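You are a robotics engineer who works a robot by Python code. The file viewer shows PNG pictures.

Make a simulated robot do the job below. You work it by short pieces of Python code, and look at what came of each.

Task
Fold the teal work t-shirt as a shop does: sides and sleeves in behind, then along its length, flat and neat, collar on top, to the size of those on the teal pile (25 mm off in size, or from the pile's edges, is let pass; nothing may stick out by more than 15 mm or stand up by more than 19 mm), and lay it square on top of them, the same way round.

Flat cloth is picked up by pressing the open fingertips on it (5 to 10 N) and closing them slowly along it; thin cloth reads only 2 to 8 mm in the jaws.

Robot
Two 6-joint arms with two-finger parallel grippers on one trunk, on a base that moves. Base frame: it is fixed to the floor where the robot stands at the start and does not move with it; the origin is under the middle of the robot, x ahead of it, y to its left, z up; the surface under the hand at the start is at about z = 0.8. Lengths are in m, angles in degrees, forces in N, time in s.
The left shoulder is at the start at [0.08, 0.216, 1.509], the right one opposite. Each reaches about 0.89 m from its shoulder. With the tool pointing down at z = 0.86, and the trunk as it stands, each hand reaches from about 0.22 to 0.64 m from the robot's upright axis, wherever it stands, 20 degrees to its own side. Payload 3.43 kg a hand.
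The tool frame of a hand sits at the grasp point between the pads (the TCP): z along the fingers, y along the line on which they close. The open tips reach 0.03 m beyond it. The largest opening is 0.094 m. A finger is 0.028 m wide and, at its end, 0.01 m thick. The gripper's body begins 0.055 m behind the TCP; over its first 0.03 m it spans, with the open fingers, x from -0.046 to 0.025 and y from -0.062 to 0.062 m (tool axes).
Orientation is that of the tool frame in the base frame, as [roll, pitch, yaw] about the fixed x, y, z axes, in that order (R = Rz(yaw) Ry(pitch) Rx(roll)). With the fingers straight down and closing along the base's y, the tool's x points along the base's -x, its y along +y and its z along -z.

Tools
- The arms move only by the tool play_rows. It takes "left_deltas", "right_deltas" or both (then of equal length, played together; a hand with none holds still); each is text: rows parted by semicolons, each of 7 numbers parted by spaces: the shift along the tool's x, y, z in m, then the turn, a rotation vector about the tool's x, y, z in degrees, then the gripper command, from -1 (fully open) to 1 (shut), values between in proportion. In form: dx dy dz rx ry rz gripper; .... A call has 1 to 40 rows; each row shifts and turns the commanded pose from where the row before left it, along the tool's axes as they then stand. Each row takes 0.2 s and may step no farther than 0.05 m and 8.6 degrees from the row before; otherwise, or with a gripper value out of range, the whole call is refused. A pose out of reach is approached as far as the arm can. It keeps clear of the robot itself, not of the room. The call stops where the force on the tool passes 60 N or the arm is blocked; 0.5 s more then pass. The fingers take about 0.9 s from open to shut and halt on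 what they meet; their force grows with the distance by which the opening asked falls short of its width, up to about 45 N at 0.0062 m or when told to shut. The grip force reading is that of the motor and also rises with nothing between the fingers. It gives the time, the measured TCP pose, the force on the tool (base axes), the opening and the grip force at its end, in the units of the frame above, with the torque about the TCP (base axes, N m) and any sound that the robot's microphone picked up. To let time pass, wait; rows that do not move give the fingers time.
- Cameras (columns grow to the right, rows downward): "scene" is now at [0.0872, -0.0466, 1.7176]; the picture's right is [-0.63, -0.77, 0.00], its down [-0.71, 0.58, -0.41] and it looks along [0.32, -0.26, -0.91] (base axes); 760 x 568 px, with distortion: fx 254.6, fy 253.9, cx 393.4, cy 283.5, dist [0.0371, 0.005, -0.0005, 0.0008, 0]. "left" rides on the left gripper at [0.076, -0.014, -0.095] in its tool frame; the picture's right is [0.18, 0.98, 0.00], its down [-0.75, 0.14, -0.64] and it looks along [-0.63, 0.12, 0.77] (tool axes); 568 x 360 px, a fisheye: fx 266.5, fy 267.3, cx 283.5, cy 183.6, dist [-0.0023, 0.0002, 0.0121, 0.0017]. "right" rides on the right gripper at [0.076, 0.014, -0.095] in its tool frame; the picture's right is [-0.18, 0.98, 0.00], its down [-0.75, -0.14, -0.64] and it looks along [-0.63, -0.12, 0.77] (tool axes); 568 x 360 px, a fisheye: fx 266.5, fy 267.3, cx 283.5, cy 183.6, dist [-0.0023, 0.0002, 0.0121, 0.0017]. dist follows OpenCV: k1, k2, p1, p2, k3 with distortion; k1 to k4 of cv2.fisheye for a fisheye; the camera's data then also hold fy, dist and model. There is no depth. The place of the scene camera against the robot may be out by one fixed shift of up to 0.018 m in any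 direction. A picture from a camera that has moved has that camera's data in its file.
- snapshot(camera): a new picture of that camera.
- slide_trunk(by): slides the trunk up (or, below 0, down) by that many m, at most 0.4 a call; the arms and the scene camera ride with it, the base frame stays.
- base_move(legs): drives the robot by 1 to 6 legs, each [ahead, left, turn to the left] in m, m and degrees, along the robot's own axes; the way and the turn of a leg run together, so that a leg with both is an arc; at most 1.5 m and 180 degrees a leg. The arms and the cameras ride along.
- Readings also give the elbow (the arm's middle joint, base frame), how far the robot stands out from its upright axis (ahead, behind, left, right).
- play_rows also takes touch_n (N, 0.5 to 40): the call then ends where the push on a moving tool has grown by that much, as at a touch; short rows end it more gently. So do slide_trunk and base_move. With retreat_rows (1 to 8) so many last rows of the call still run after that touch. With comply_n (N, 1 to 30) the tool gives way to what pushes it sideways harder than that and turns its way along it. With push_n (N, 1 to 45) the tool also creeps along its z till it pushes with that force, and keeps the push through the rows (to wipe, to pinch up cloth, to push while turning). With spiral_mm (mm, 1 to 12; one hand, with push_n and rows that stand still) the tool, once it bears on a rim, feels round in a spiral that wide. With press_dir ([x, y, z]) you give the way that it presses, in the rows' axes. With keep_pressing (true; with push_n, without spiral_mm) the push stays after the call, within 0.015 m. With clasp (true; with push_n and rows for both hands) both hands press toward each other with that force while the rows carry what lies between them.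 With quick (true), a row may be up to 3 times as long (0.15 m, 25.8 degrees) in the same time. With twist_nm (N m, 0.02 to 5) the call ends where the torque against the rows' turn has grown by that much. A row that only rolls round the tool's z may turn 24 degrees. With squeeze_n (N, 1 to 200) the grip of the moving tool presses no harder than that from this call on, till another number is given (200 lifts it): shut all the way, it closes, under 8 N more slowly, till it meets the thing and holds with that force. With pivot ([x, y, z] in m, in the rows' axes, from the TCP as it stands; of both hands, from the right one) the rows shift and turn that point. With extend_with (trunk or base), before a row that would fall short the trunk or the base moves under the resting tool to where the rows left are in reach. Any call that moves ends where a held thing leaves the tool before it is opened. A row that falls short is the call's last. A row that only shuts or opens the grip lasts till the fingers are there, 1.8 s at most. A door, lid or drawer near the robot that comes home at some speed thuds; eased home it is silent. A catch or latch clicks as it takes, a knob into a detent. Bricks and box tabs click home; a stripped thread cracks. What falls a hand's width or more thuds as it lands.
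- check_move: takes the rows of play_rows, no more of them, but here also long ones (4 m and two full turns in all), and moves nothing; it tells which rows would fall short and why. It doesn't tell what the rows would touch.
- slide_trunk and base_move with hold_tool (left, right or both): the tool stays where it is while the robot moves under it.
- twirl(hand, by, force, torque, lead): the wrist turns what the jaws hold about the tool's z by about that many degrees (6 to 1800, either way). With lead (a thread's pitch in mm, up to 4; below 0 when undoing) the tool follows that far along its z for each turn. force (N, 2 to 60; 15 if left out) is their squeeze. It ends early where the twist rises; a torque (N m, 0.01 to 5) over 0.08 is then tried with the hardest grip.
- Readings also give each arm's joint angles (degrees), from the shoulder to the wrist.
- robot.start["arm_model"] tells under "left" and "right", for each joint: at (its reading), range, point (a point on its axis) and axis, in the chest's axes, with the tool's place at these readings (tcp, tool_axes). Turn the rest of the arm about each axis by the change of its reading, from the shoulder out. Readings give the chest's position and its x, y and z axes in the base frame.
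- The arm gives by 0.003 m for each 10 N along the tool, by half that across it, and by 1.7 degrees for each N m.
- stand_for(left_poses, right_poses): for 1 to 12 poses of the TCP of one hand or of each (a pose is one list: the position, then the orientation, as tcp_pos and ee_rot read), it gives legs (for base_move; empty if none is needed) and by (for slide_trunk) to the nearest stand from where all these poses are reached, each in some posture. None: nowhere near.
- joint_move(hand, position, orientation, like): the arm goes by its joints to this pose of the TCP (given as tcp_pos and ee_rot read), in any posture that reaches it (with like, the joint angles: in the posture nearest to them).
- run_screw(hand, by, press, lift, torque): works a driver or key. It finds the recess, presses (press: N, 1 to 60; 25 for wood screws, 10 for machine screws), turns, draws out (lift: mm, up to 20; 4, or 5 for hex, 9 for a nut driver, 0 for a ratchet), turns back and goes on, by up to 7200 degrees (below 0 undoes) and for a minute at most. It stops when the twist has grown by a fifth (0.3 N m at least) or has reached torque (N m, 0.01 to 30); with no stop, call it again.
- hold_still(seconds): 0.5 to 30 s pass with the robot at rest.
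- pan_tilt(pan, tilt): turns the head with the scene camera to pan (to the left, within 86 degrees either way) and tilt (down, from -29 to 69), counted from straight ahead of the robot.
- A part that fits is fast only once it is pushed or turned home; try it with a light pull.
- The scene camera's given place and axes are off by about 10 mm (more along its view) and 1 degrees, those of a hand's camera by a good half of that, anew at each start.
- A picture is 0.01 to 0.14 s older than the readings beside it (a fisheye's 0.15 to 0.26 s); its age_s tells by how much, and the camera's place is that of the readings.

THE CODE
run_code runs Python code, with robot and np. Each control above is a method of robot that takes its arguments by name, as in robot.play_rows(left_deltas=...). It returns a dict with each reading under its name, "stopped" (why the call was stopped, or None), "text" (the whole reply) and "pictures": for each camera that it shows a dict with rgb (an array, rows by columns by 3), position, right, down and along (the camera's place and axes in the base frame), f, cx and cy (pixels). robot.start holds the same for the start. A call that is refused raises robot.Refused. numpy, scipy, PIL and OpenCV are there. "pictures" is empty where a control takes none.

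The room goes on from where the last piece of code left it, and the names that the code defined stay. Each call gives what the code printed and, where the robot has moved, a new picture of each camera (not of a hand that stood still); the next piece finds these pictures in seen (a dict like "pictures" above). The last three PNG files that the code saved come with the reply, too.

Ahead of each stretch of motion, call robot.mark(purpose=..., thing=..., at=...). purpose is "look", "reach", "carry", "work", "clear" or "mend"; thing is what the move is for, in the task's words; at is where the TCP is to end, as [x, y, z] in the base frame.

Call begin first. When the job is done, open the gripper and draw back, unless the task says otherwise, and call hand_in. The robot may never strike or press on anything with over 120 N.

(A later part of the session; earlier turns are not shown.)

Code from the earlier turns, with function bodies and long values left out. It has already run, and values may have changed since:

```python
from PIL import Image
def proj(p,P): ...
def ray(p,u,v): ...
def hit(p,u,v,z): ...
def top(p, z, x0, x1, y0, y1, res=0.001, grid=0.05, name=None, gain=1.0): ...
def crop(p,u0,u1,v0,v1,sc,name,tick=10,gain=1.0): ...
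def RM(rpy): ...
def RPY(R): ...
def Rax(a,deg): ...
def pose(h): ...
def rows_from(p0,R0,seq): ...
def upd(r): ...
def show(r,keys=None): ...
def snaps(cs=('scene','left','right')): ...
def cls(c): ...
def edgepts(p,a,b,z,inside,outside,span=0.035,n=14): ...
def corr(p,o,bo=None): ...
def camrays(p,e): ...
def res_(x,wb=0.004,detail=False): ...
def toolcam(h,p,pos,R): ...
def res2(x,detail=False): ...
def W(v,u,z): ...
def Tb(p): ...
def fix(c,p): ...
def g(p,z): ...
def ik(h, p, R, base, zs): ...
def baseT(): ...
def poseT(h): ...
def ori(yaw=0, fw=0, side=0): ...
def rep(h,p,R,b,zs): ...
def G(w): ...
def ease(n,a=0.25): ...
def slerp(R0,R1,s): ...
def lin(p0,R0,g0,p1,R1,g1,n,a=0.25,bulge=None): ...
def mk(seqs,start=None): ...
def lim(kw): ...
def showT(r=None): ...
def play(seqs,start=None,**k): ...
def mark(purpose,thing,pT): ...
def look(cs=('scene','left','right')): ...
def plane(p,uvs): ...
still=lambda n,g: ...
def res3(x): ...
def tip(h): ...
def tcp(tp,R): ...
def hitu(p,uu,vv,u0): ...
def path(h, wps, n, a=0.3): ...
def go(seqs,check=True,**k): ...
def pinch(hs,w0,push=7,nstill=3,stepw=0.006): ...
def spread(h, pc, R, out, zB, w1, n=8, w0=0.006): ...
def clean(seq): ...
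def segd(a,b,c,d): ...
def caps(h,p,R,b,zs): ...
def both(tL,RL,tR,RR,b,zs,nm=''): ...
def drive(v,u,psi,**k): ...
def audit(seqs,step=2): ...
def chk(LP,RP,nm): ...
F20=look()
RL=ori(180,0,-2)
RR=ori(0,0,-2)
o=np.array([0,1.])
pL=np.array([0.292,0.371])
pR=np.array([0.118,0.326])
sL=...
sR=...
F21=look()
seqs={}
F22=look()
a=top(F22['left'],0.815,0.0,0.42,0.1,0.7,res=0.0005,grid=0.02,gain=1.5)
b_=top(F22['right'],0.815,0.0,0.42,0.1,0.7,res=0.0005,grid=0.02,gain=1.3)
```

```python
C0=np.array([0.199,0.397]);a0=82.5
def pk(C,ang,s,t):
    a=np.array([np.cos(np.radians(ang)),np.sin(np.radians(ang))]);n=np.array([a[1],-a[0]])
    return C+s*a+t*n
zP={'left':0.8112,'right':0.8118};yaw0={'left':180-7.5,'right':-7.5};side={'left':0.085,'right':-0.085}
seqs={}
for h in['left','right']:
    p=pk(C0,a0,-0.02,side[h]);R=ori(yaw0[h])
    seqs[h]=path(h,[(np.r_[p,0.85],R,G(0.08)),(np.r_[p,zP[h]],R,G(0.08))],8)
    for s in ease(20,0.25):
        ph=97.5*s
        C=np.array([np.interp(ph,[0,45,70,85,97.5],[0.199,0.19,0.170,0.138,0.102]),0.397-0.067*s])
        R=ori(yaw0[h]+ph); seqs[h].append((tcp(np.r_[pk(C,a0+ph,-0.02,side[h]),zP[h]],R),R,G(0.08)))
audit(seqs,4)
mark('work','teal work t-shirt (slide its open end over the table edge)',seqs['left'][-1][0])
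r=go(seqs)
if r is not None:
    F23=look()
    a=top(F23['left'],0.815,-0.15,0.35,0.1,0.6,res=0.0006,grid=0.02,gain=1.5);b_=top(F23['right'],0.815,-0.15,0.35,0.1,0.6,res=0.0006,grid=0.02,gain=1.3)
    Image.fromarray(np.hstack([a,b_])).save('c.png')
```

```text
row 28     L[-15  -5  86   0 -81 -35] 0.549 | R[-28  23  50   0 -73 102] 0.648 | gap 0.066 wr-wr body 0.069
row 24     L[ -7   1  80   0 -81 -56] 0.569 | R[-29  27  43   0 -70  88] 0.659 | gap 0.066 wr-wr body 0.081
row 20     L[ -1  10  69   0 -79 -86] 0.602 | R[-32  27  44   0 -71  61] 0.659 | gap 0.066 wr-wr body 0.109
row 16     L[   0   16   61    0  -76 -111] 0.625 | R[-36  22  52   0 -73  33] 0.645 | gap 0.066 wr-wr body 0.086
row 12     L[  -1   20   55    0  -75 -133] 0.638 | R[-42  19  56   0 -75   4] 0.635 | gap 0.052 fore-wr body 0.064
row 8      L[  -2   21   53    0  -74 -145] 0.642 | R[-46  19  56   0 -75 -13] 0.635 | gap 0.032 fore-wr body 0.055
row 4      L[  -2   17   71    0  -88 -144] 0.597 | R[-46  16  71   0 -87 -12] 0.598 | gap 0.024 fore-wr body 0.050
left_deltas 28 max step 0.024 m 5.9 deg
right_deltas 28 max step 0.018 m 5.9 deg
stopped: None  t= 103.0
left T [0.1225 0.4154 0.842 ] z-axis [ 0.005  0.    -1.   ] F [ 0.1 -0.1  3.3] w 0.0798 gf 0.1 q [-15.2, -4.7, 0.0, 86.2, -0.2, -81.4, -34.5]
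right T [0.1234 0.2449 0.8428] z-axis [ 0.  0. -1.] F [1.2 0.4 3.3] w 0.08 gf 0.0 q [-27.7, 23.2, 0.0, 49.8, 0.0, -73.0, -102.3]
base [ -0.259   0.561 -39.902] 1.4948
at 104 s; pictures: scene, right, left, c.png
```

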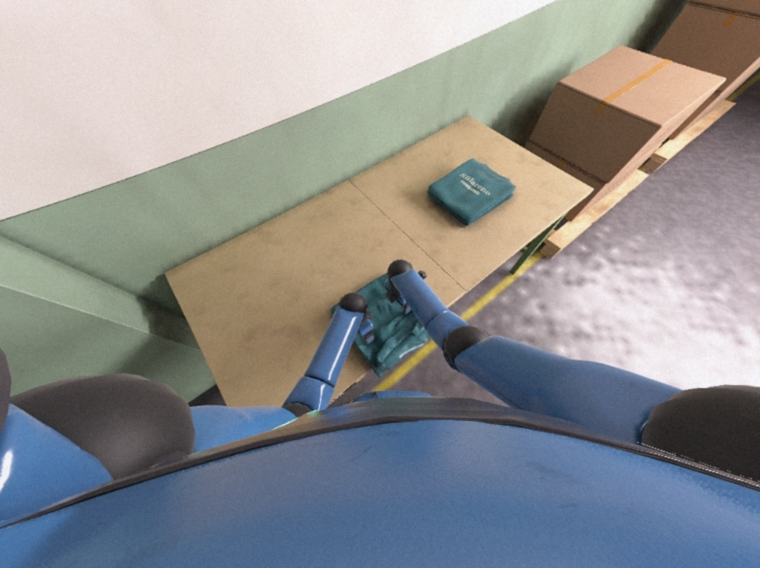

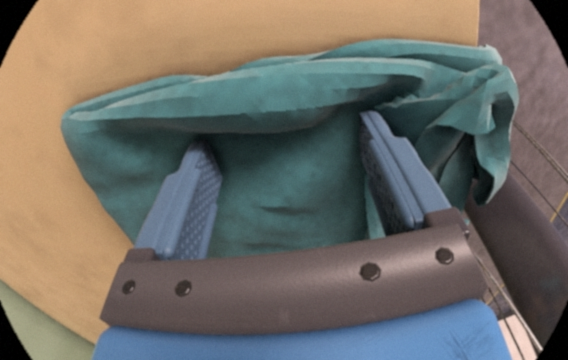

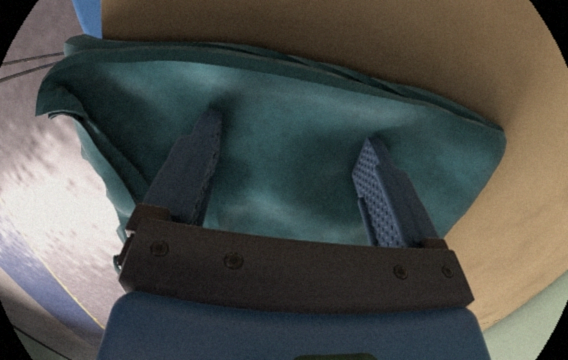

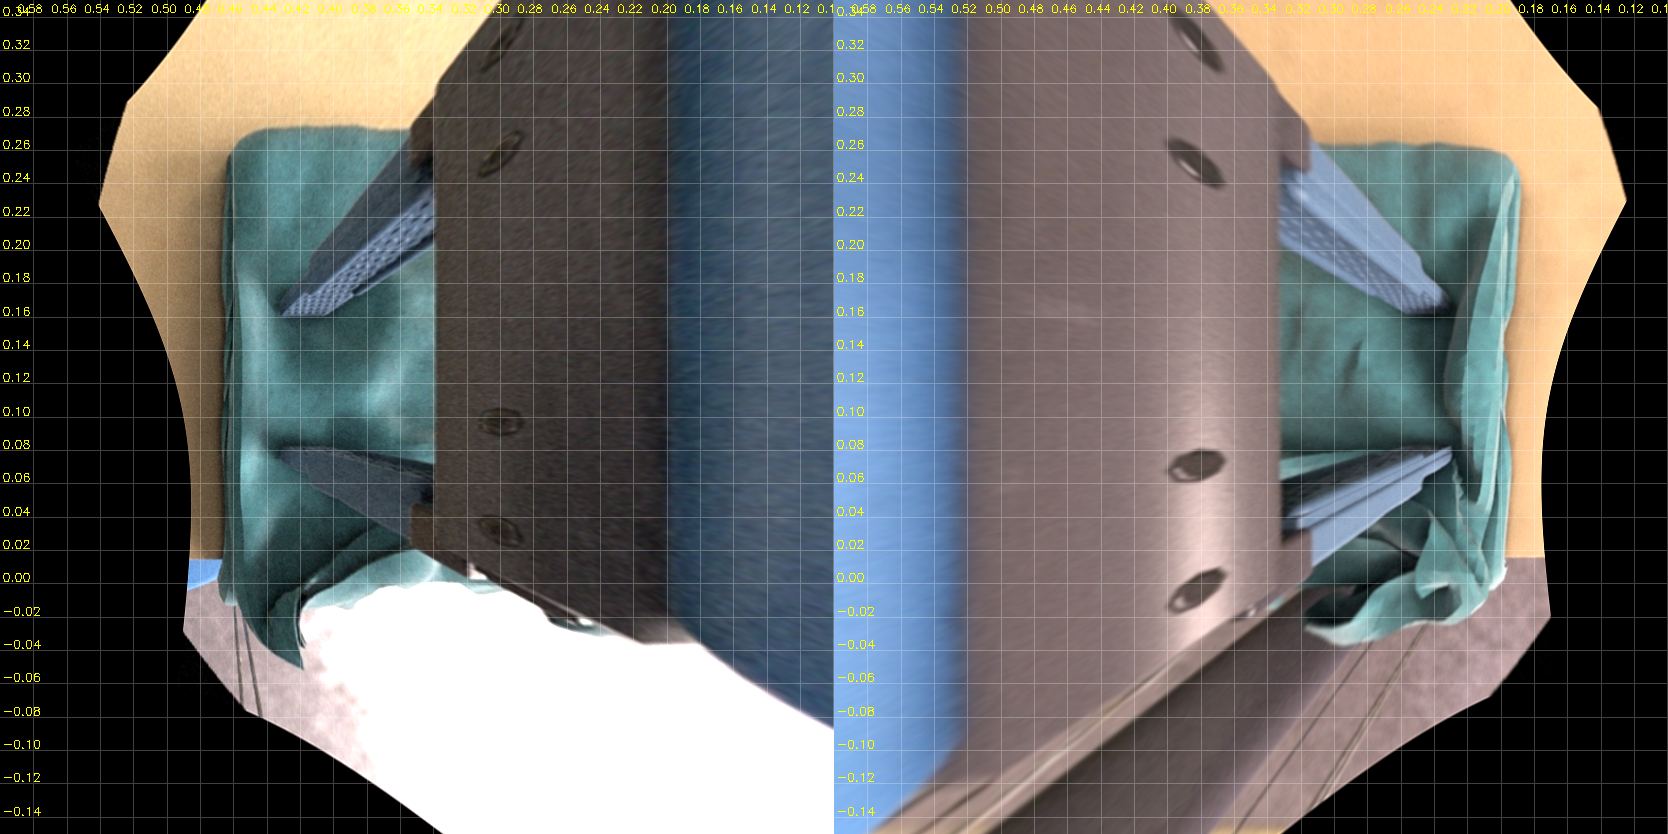

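```python
seqs={}
for h,yaw in[('left',-90),('right',90)]:
    t0=tip(h)
    seqs[h]=path(h,[(t0+[0,0,0.04],ori(yaw),G(0.08)),(t0+[0,0,0.095],ori(yaw-(20 if h=='left' else 20)),G(0.05))],6)
mark('reach','teal work t-shirt (hem)',[0.06,0.33,0.93])
r=go(seqs)
r=drive(-0.47,0.33,0)
F24=look()
top(F24['scene'],0.815,-0.15,0.35,0.05,0.65,res=0.0005,grid=0.02,gain=1.5,name='a.png')
crop(F24['right'],60,568,0,280,3,'b.png',tick=20,gain=1.5)
crop(F24['left'],60,568,0,280,3,'c.png',tick=20,gain=1.7)
```

```text
left_deltas 6 max step 0.022 m 6.6 deg
right_deltas 6 max step 0.022 m 6.6 deg
stopped: None  t= 105.7
left T [0.1232 0.4145 0.9359] z-axis [-0.006  0.008 -1.   ] F [-1.1 -0.5 -0.7] w 0.0499 gf 0.0 q [-15.1, -5.9, 0.0, 104.4, 0.0, -99.1, -55.0]
right T [0.1223 0.2448 0.9366] z-axis [ 0.007 -0.002 -1.   ] F [0.1 1.4 0.6] w 0.0501 gf 0.0 q [-27.8, 18.1, 0.0, 75.0, -0.1, -92.6, -82.1]
base [ -0.258   0.56  -39.898] 1.4947
stopped: None  t= 108.4
left T [-0.0825  0.4633  0.9354] z-axis [-0.007 -0.001 -1.   ] F [-1.1 -0.8  0. ] w 0.0499 gf 0.0 q [-15.1, -6.0, 0.0, 104.5, 0.0, -98.9, -54.9]
right T [0.0246 0.3315 0.9359] z-axis [ 0.006  0.    -1.   ] F [0.5 1.4 0.6] w 0.0501 gf 0.1 q [-27.8, 18.1, 0.0, 74.9, -0.1, -92.6, -82.2]
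base [-0.469  0.335 -0.49 ] 1.4947
at 108 s; pictures: scene, right, left, a.png, b.png, c.png
```

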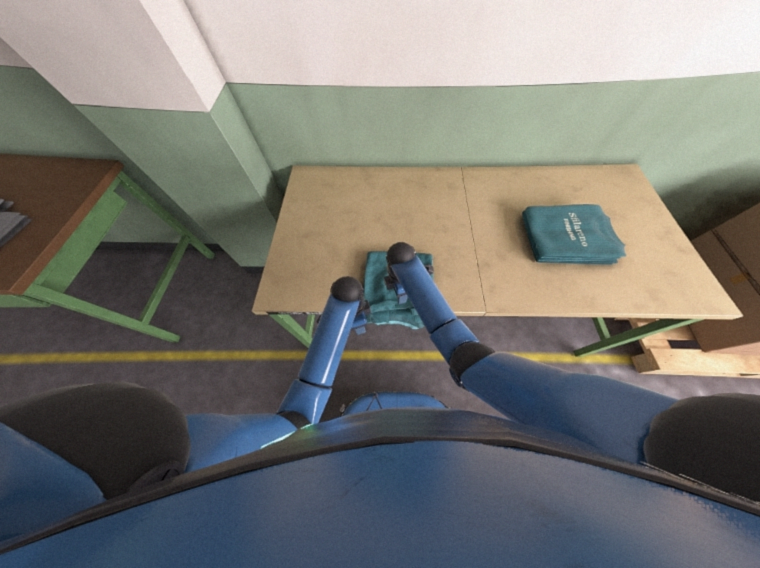

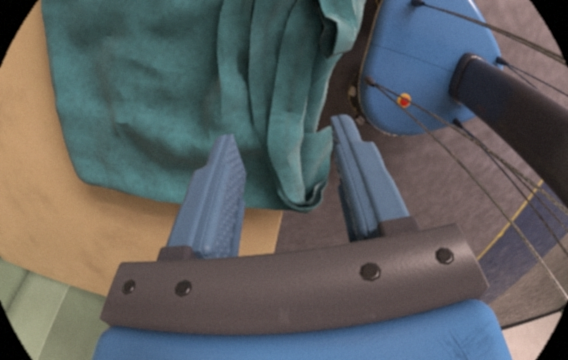

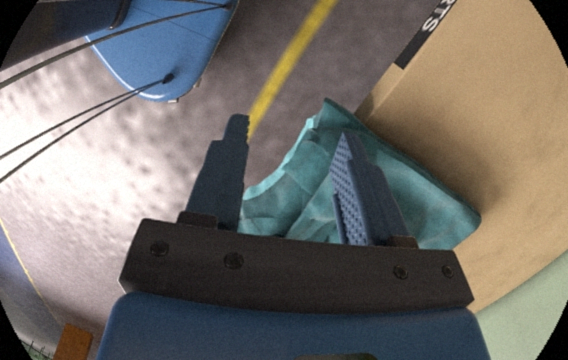

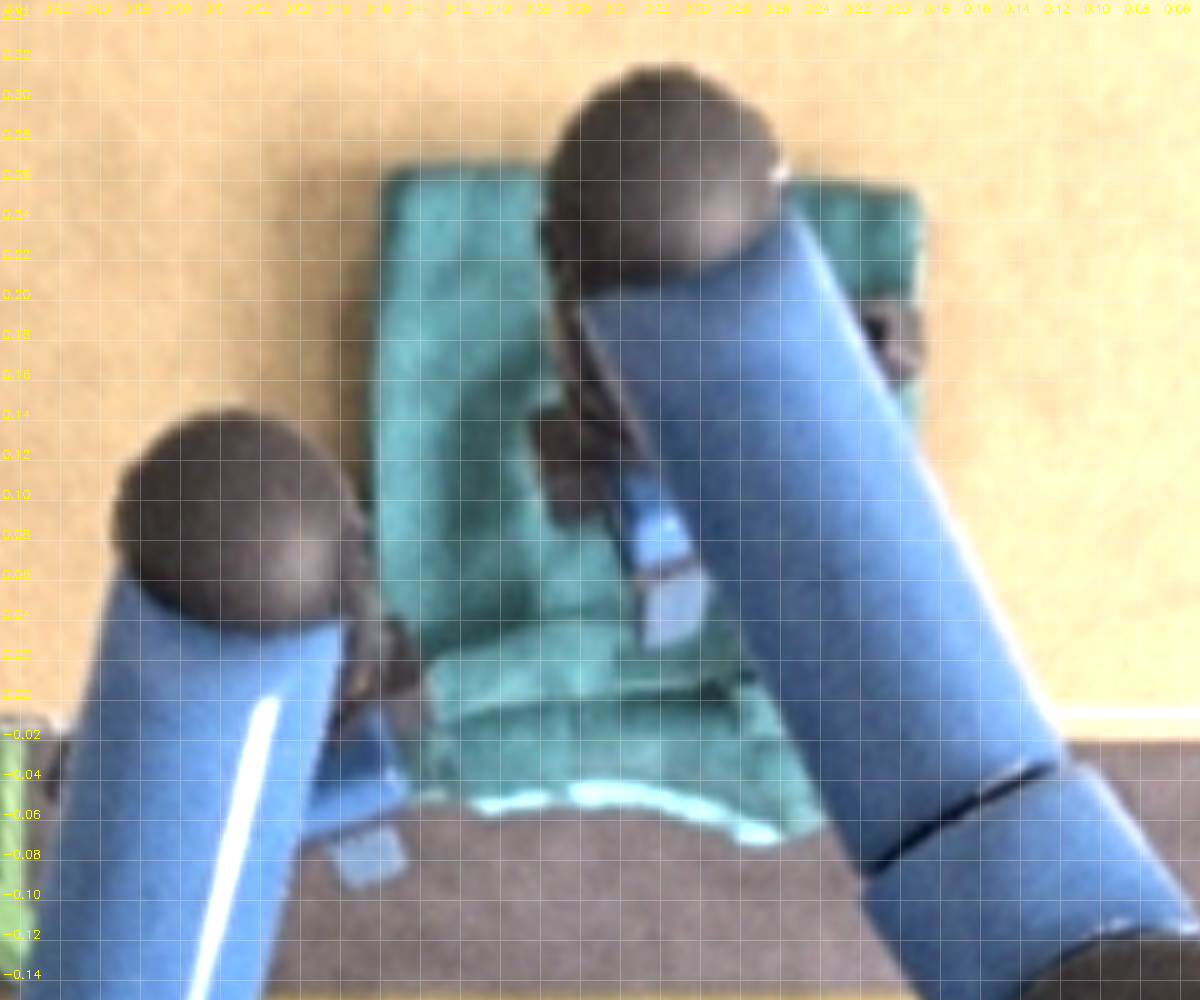

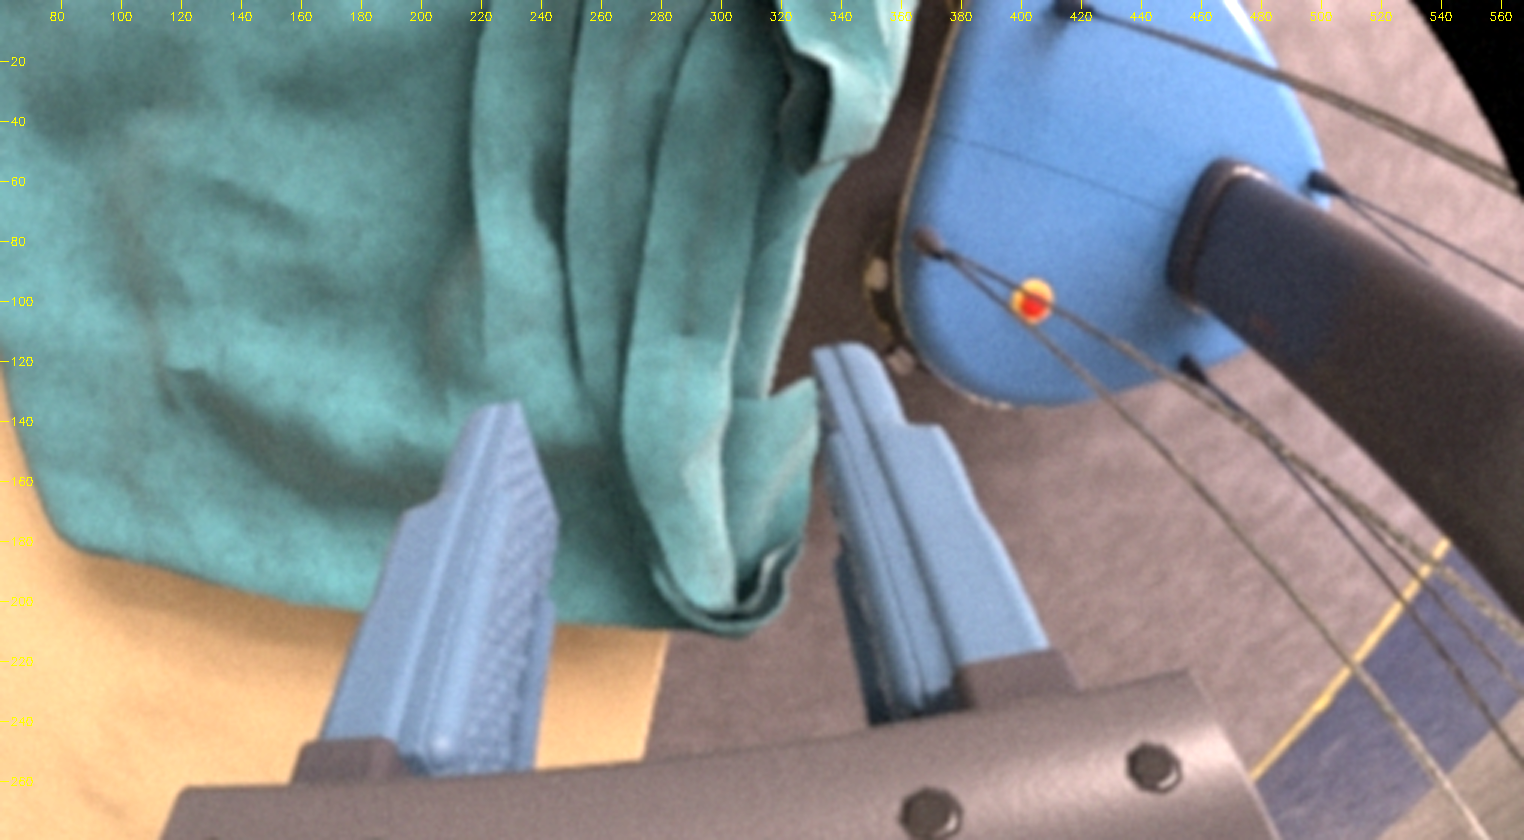

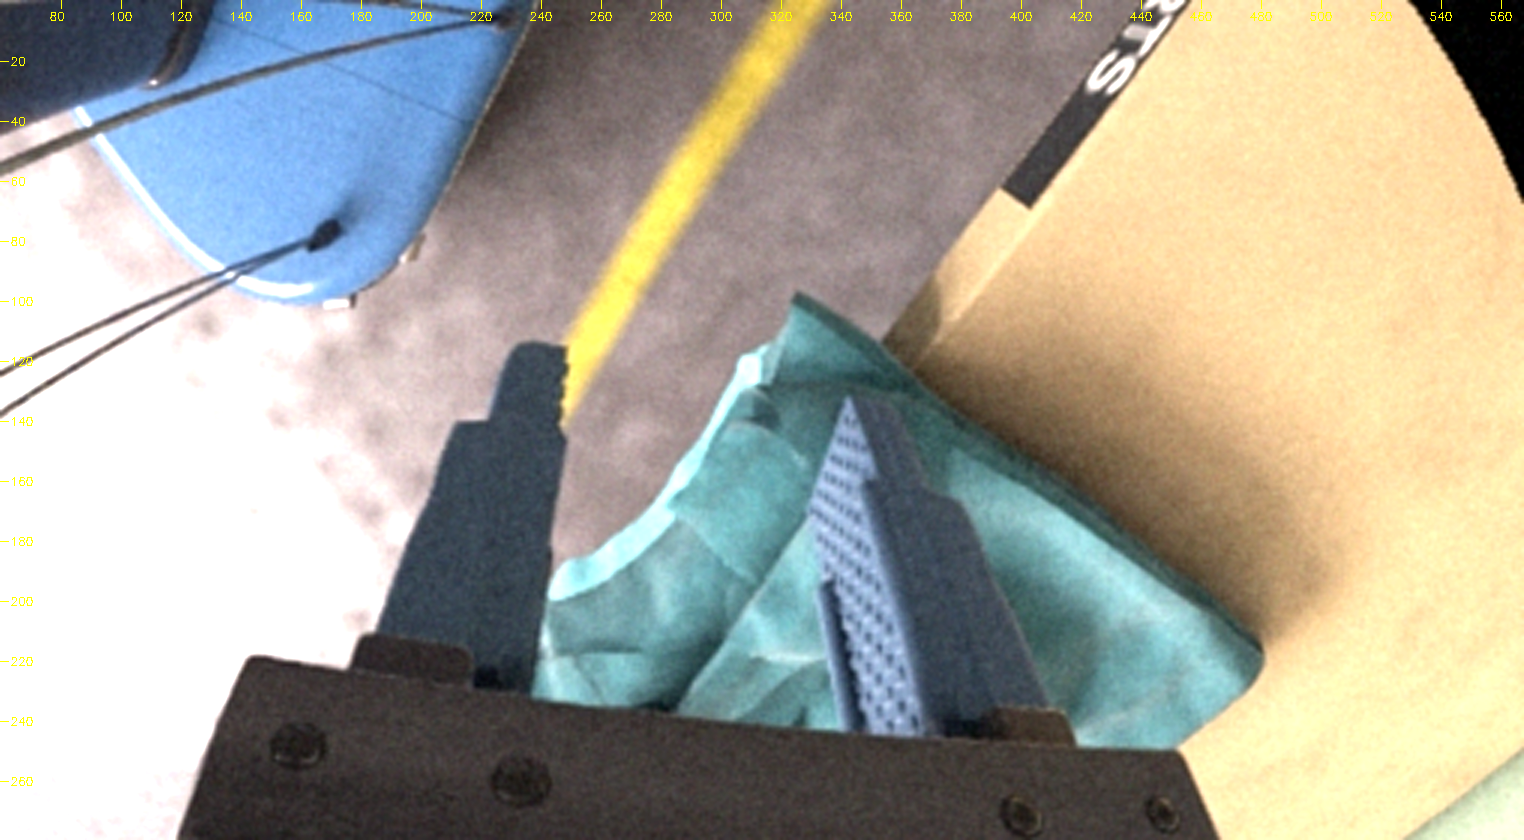

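```python
def tri(*obs):
    A=np.zeros((3,3));bb=np.zeros(3)
    for o,d in obs:
        M=np.eye(3)-np.outer(d,d);A+=M;bb+=M@o
    X_=np.linalg.solve(A,bb); return X_.round(4),[round(float(np.linalg.norm(np.cross(X_-o,d))),4) for o,d in obs]
def px(p,u,v): return p['position'],ray(p,u,v)
def pt(p,P): d=np.array(P)-p['position']; return p['position'],d/np.linalg.norm(d)
print('collar L',tri(px(F24['left'],311,117),pt(F24['scene'],[-0.055,0.412,0.815])))
print('collar R',tri(px(F24['left'],246,196),pt(F24['scene'],[-0.069,0.262,0.815])))
for uu in [0.462,0.47]: print('corner L',hitu(F24['left'],325,97,uu).round(3))
print('slab', [ (lambda o,d:(o+d*(0-o[0])/d[0]).round(4))(*px(F24['left'],*uv)) for uv in[(393,63),(403,69)]])
print('hem corner', tri(px(F24['right'],330,126),px(F24['left'],283,168)))
top(F24['right'],0.83,-0.1,0.3,0.15,0.55,res=0.0004,grid=0.02,gain=1.5,name='a.png')
crop(F24['scene'],345,450,240,340,10,'b.png',gain=1.5)
```

```text
collar L (array([-0.0227,  0.419 ,  0.7231]), [0.001, 0.001])
collar R (array([-0.0363,  0.2531,  0.7213]), [0.0022, 0.0022])
corner L [-0.037  0.462  0.766]
corner L [-0.047  0.47   0.798]
slab [array([0.    , 0.5349, 0.7697]), array([0.    , 0.5361, 0.7948])]
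hem corner (array([-0.0321,  0.3716,  0.7847]), [0.0028, 0.0028])
at 108 s; pictures: a.png, b.png
```

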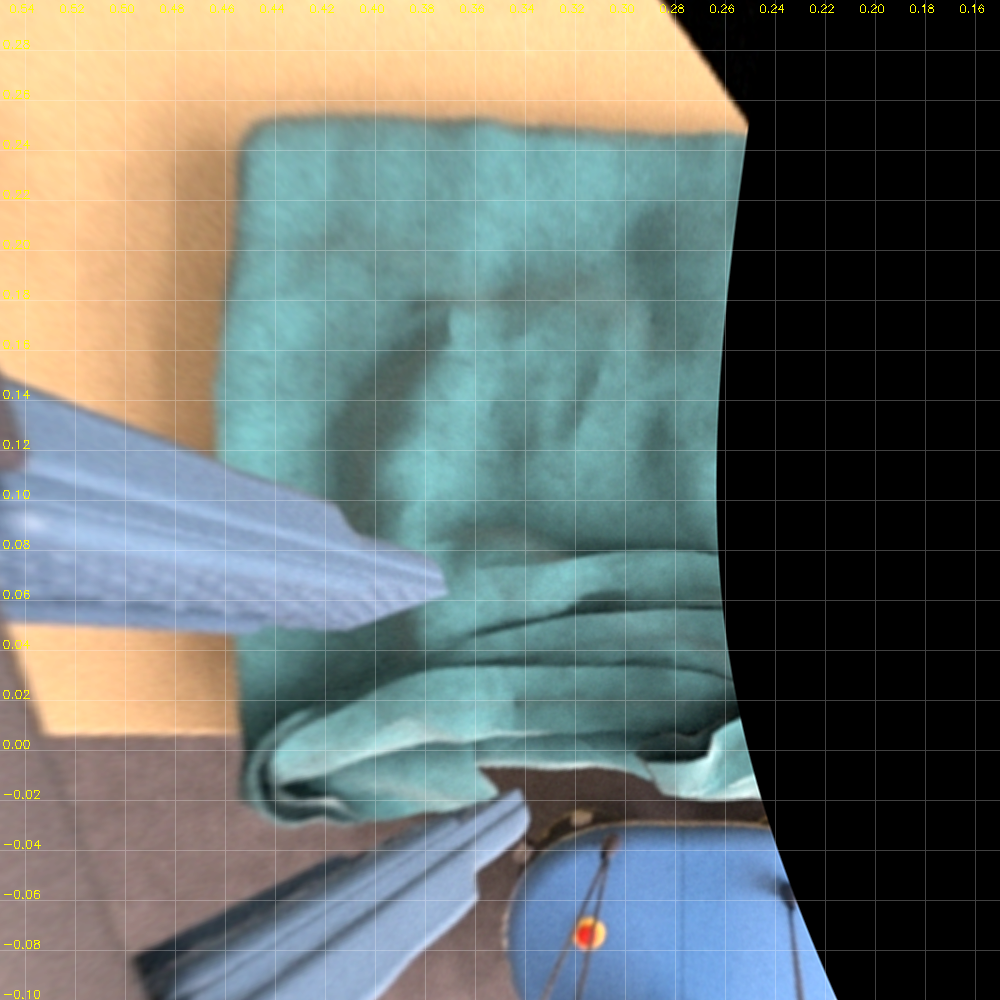

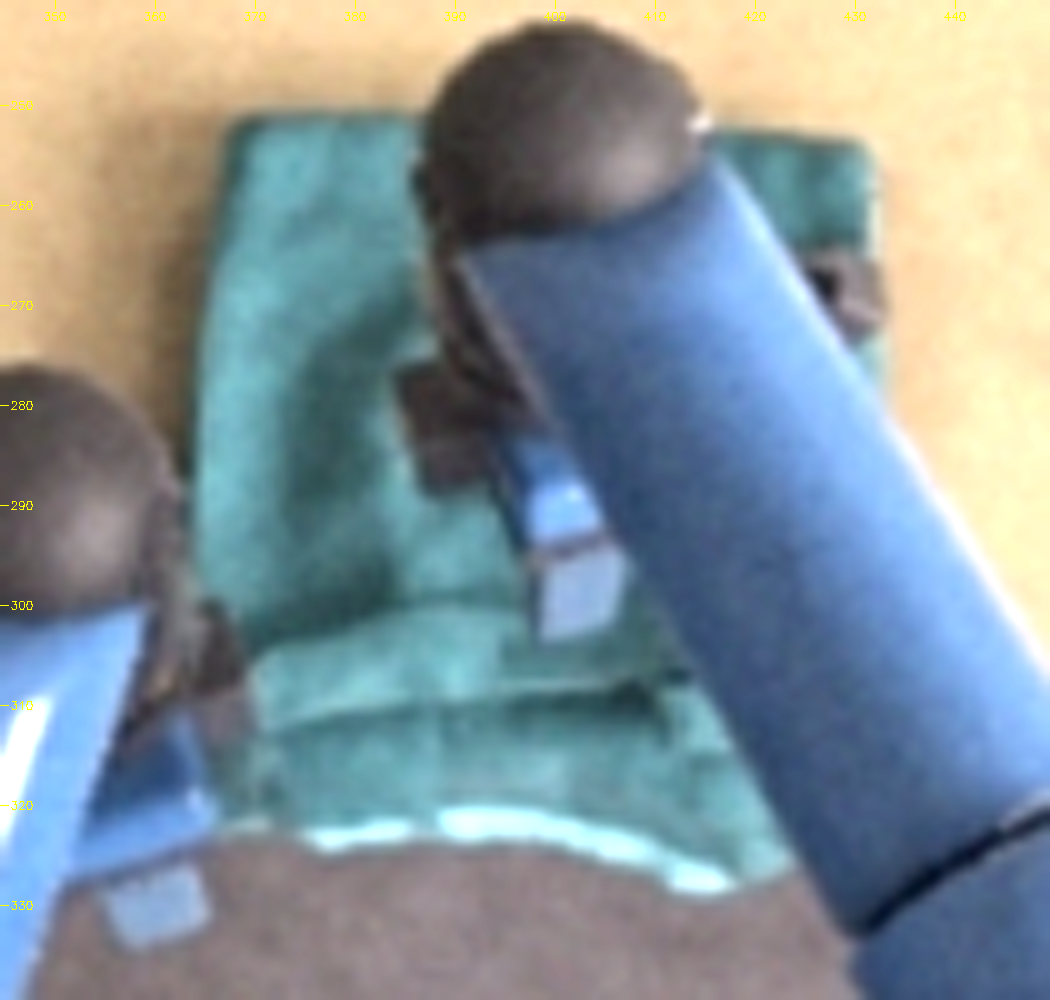

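```python
mark('mend','teal work t-shirt (hem)',[0.19,0.40,0.84])
r=upd(robot.slide_trunk(by=-0.15,hold_tool='both')); showT(r)
sL=path('left',[([0.12,0.42,0.885],ori(-85,8),G(0.05)),([0.185,0.402,0.845],ori(-90,2),G(0.05)),([0.19,0.40,0.8090],ori(-90),G(0.05))],12)
sR=clean(path('right',[([0.08,0.295,0.885],ori(97,4),G(0.02)),([0.113,0.285,0.85],ori(90),G(0.006)),([0.115,0.285,0.823],ori(90),G(0.006))],12))
seqs={'left':sL,'right':sR};audit(seqs,3)
r=go(seqs)
F25=look(('left','right'))
```

```text
stopped: None  t= 110.2
left T [-0.0833  0.4612  0.937 ] z-axis [-0.006  0.002 -1.   ] F [-0.  -1.6 -0.3] w 0.0499 gf 0.0 q [-15.1, -4.0, 0.0, 117.0, 0.0, -113.4, -54.9]
right T [0.0236 0.3294 0.9368] z-axis [ 0.007  0.002 -1.   ] F [ 0.3  1.5 -0.5] w 0.0501 gf 0.1 q [-27.8, 18.8, 0.0, 88.1, -0.1, -106.5, -82.2]
base [-0.471  0.332 -0.497] 1.4159
row 12     L[-14  52  13   0 -65 -76] 0.704 REACH | R[-19  32  52   0 -84  72] 0.644 | gap 0.022 wr-bar body 0.163
row 9      L[-14  38  49  -1 -83 -74] 0.650 | R[-19  31  59   0 -90  71] 0.628 | gap 0.023 bar-wr body 0.159
row 6      L[-14  17  88  -2 -99 -67] 0.541 | R[-22  23  78   1 -97  75] 0.577 | gap 0.032 wr-wr body 0.120
row 3      L[ -15    4  108   -1 -110  -60] 0.463 | R[ -25   20   85    1 -104   80] 0.551 | gap 0.050 wr-wr body 0.084
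left_deltas 12 max step 0.039 m 3.4 deg
right_deltas 12 max step 0.017 m 2.9 deg
left hand would fall short: row 11, 12 (row 11: the arm is stretched; short by 0.015 m and 1.0 degrees; the last pose is in reach with the trunk moved by -0.05 m; with extend_with the robot looks for a place from which the rows are in reach)
at 110 s; pictures: scene
```

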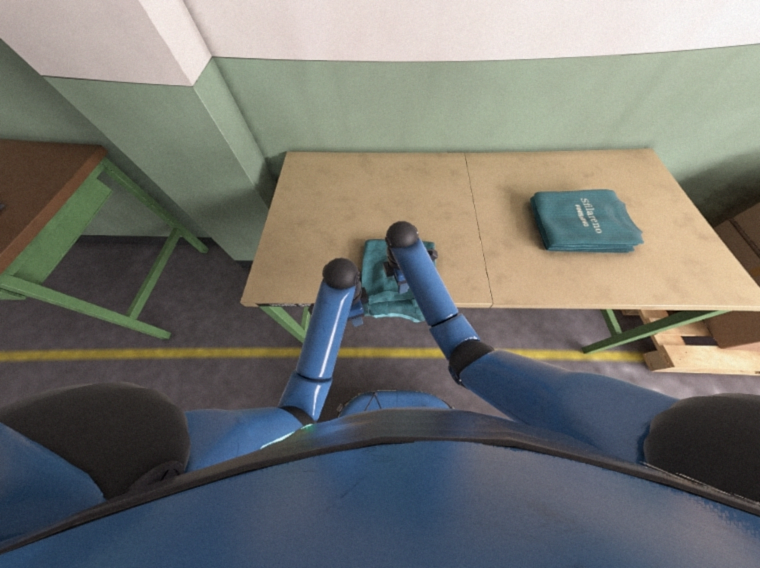

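```python
sL=path('left',[([0.19,0.402,0.897],ori(-90),G(0.05))],11)
sR=clean(path('right',[([0.115,0.283,0.900],ori(90),G(0.006))],11))
seqs={'left':sL,'right':sR};audit(seqs,5)
r=go(seqs)
if r is not None:
    r=upd(robot.slide_trunk(by=-0.06)); showT(r)
    F25=look(('left','right'))
    a=top(F25['left'],0.825,-0.08,0.3,0.16,0.5,res=0.0004,grid=0.02,gain=1.5);b_=top(F25['right'],0.825,-0.08,0.3,0.16,0.5,res=0.0004,grid=0.02,gain=1.3)
    Image.fromarray(np.hstack([a,b_])).save('c.png')
```

```text
row 11     L[-14  45  42   0 -87 -76] 0.661 | R[-19  30  69   0 -99  72] 0.604 | gap 0.027 wr-bar body 0.159
row 6      L[ -14   20   86    0 -106  -67] 0.550 | R[ -22   25   78    0 -103   77] 0.575 | gap 0.021 wr-wr body 0.128
row 1      L[ -15   -3  116    0 -113  -56] 0.426 J6 | R[ -27   19   88    0 -106   82] 0.543 | gap 0.061 wr-bar body 0.072
left_deltas 11 max step 0.032 m 2.3 deg
right_deltas 11 max step 0.012 m 2.3 deg
stopped: None  t= 113.4
left T [0.1909 0.401  0.9257] z-axis [-0.003  0.    -1.   ] F [-0.1 -0.6  0.2] w 0.0499 gf 0.0 q [-13.6, 45.3, 0.0, 41.2, 0.0, -86.7, -76.1]
right T [0.1151 0.2827 0.9295] z-axis [-0.003  0.002 -1.   ] F [1.6 1.  0.1] w 0.0062 gf 0.0 q [-18.7, 30.4, 0.0, 68.4, 0.2, -99.0, -71.6]
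base [-0.471  0.332 -0.497] 1.4159
stopped: None  t= 114.7
left T [0.1907 0.4011 0.8657] z-axis [-0.003  0.    -1.   ] F [-0.3 -1.8 -0.1] w 0.0499 gf 0.1 q [-13.6, 45.1, 0.0, 42.2, 0.0, -87.4, -76.1]
right T [0.1155 0.2826 0.8703] z-axis [-0.003  0.004 -1.   ] F [ 1.   1.1 -0.3] w 0.0062 gf 0.1 q [-18.6, 30.5, 0.0, 69.0, 0.2, -99.6, -71.7]
base [-0.471  0.332 -0.497] 1.3527
at 115 s; pictures: scene, right, left, c.png
```

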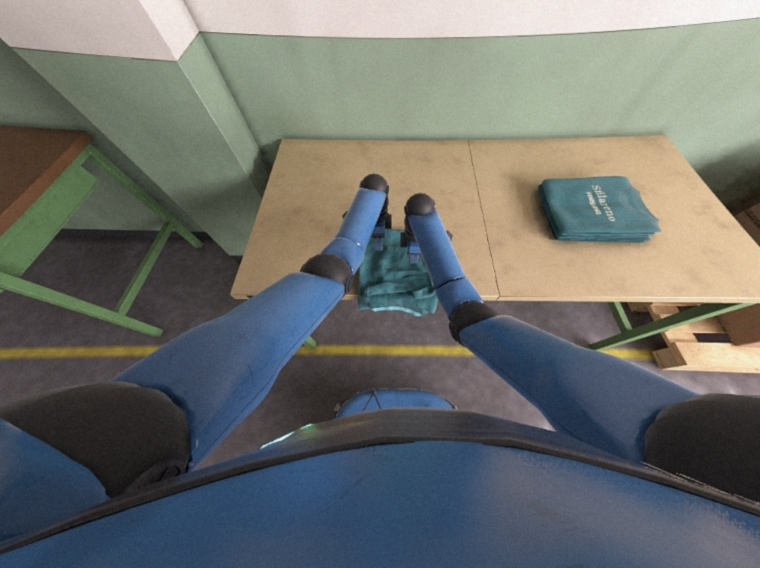

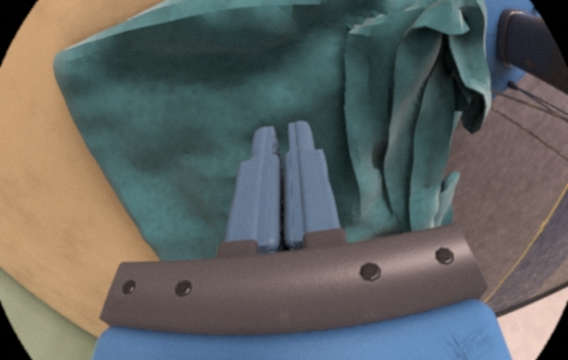

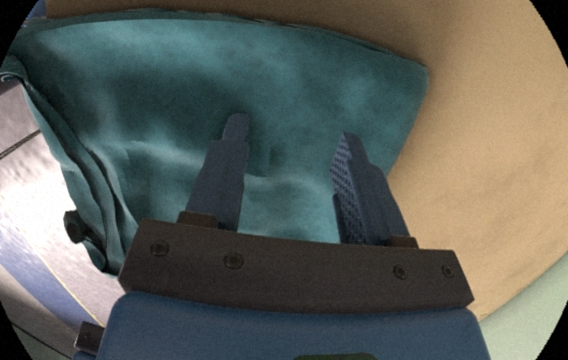

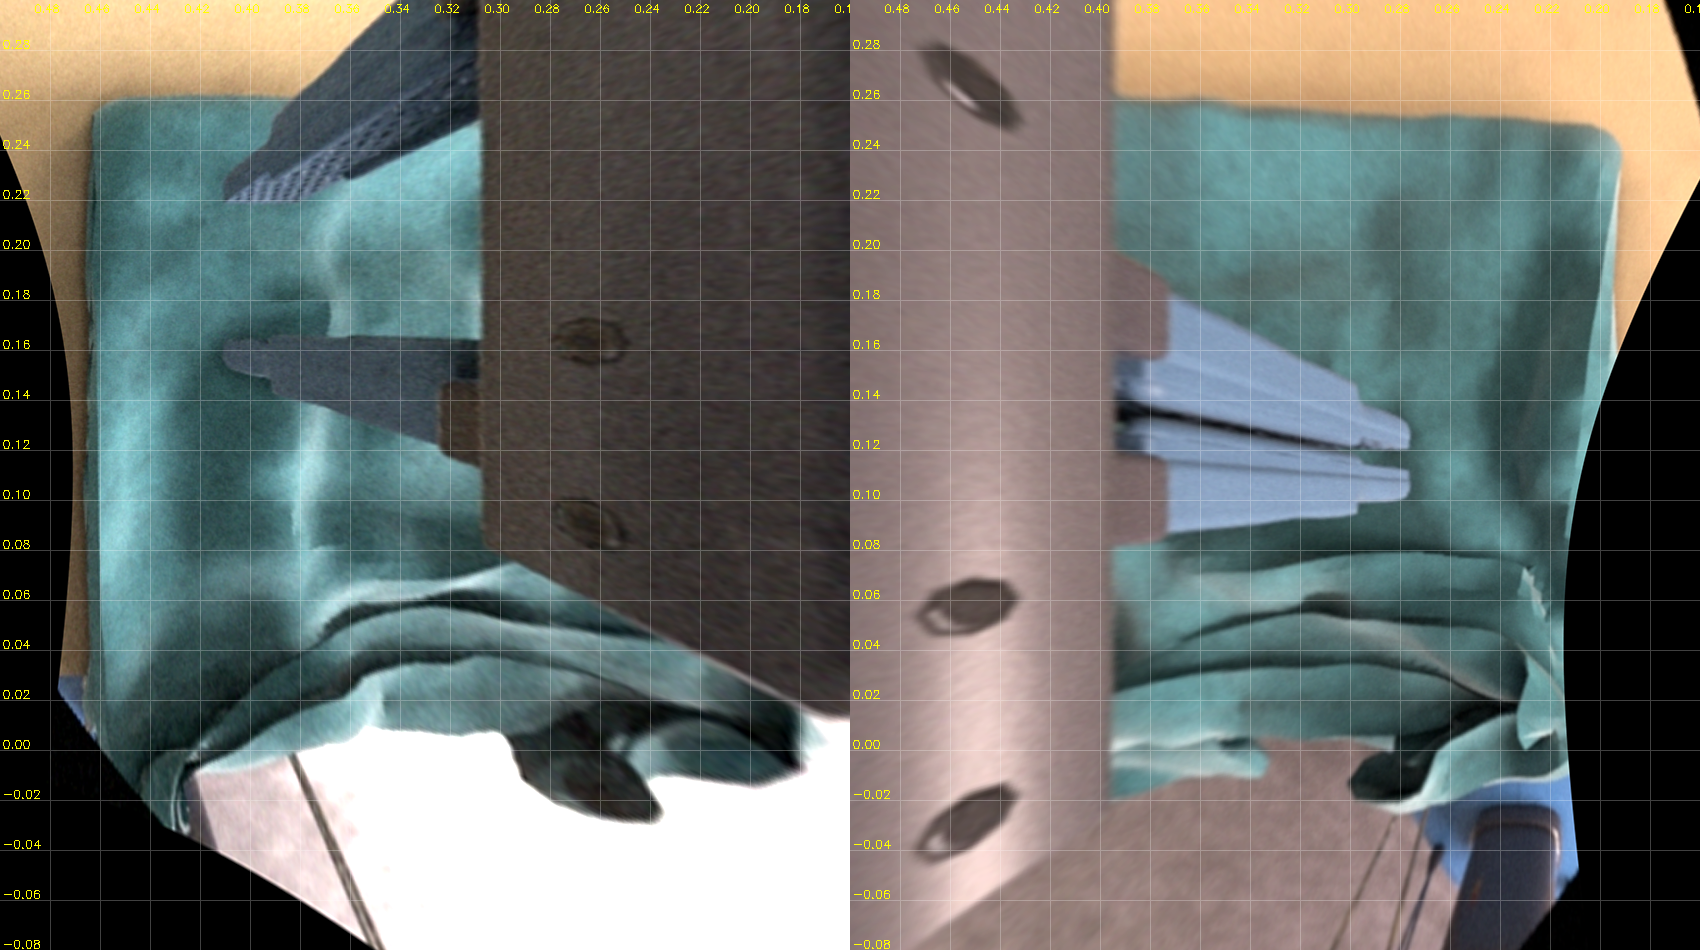

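```python
def wipe_rows(h,uu,R,pts,n):
    from scipy.interpolate import PchipInterpolator
    pts=np.array(pts);f=PchipInterpolator(-pts[:,0],pts[:,1])
    return [(tcp([v,uu,float(f(-v))],R),R,G(0.006)) for v in pts[0,0]+(pts[-1,0]-pts[0,0])*ease(n,0.2)]
sL=path('left',[([0.19,0.401,0.808],ori(-90),G(0.05))],4,0.5)
sR=clean(path('right',[([0.113,0.283,0.822],ori(90),G(0.006))],4,0.5))
sR+=wipe_rows('right',0.283,ori(90),[(0.113,0.822),(0.08,0.820),(0.03,0.817),(0.0,0.813),(-0.03,0.805),(-0.06,0.795)],14)
sL+=[sL[-1]]*14
mark('mend','teal work t-shirt (wipe the hem out)',sR[-1][0])
r=go({'left':sL,'right':sR})
F26=look()
crop(F26['scene'],340,460,220,340,9,'a.png',gain=1.5)
crop(F26['right'],0,400,0,280,3.6,'b.png',tick=20,gain=1.4)
crop(F26['left'],0,300,0,330,3.4,'c.png',tick=20,gain=1.8)
```

```text
left_deltas 18 max step 0.010 m 0.1 deg
right_deltas 18 max step 0.015 m 0.1 deg
stopped: None  t= 119.4
left T [0.1895 0.4007 0.8399] z-axis [ 0.003  0.    -1.   ] F [-2.5 -1.6  4.4] w 0.0497 gf 0.1 q [-13.6, 46.4, 0.0, 34.8, 0.0, -81.0, -75.5]
right T [-0.0592  0.2821  0.8237] z-axis [ 0.007 -0.003 -1.   ] F [ 2.1  0.8 -0.4] w 0.006 gf 0.0 q [-27.3, 2.8, 0.0, 100.3, -0.4, -102.8, -63.6]
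base [-0.471  0.331 -0.497] 1.3528
at 120 s; pictures: scene, right, left, a.png, b.png, c.png
```

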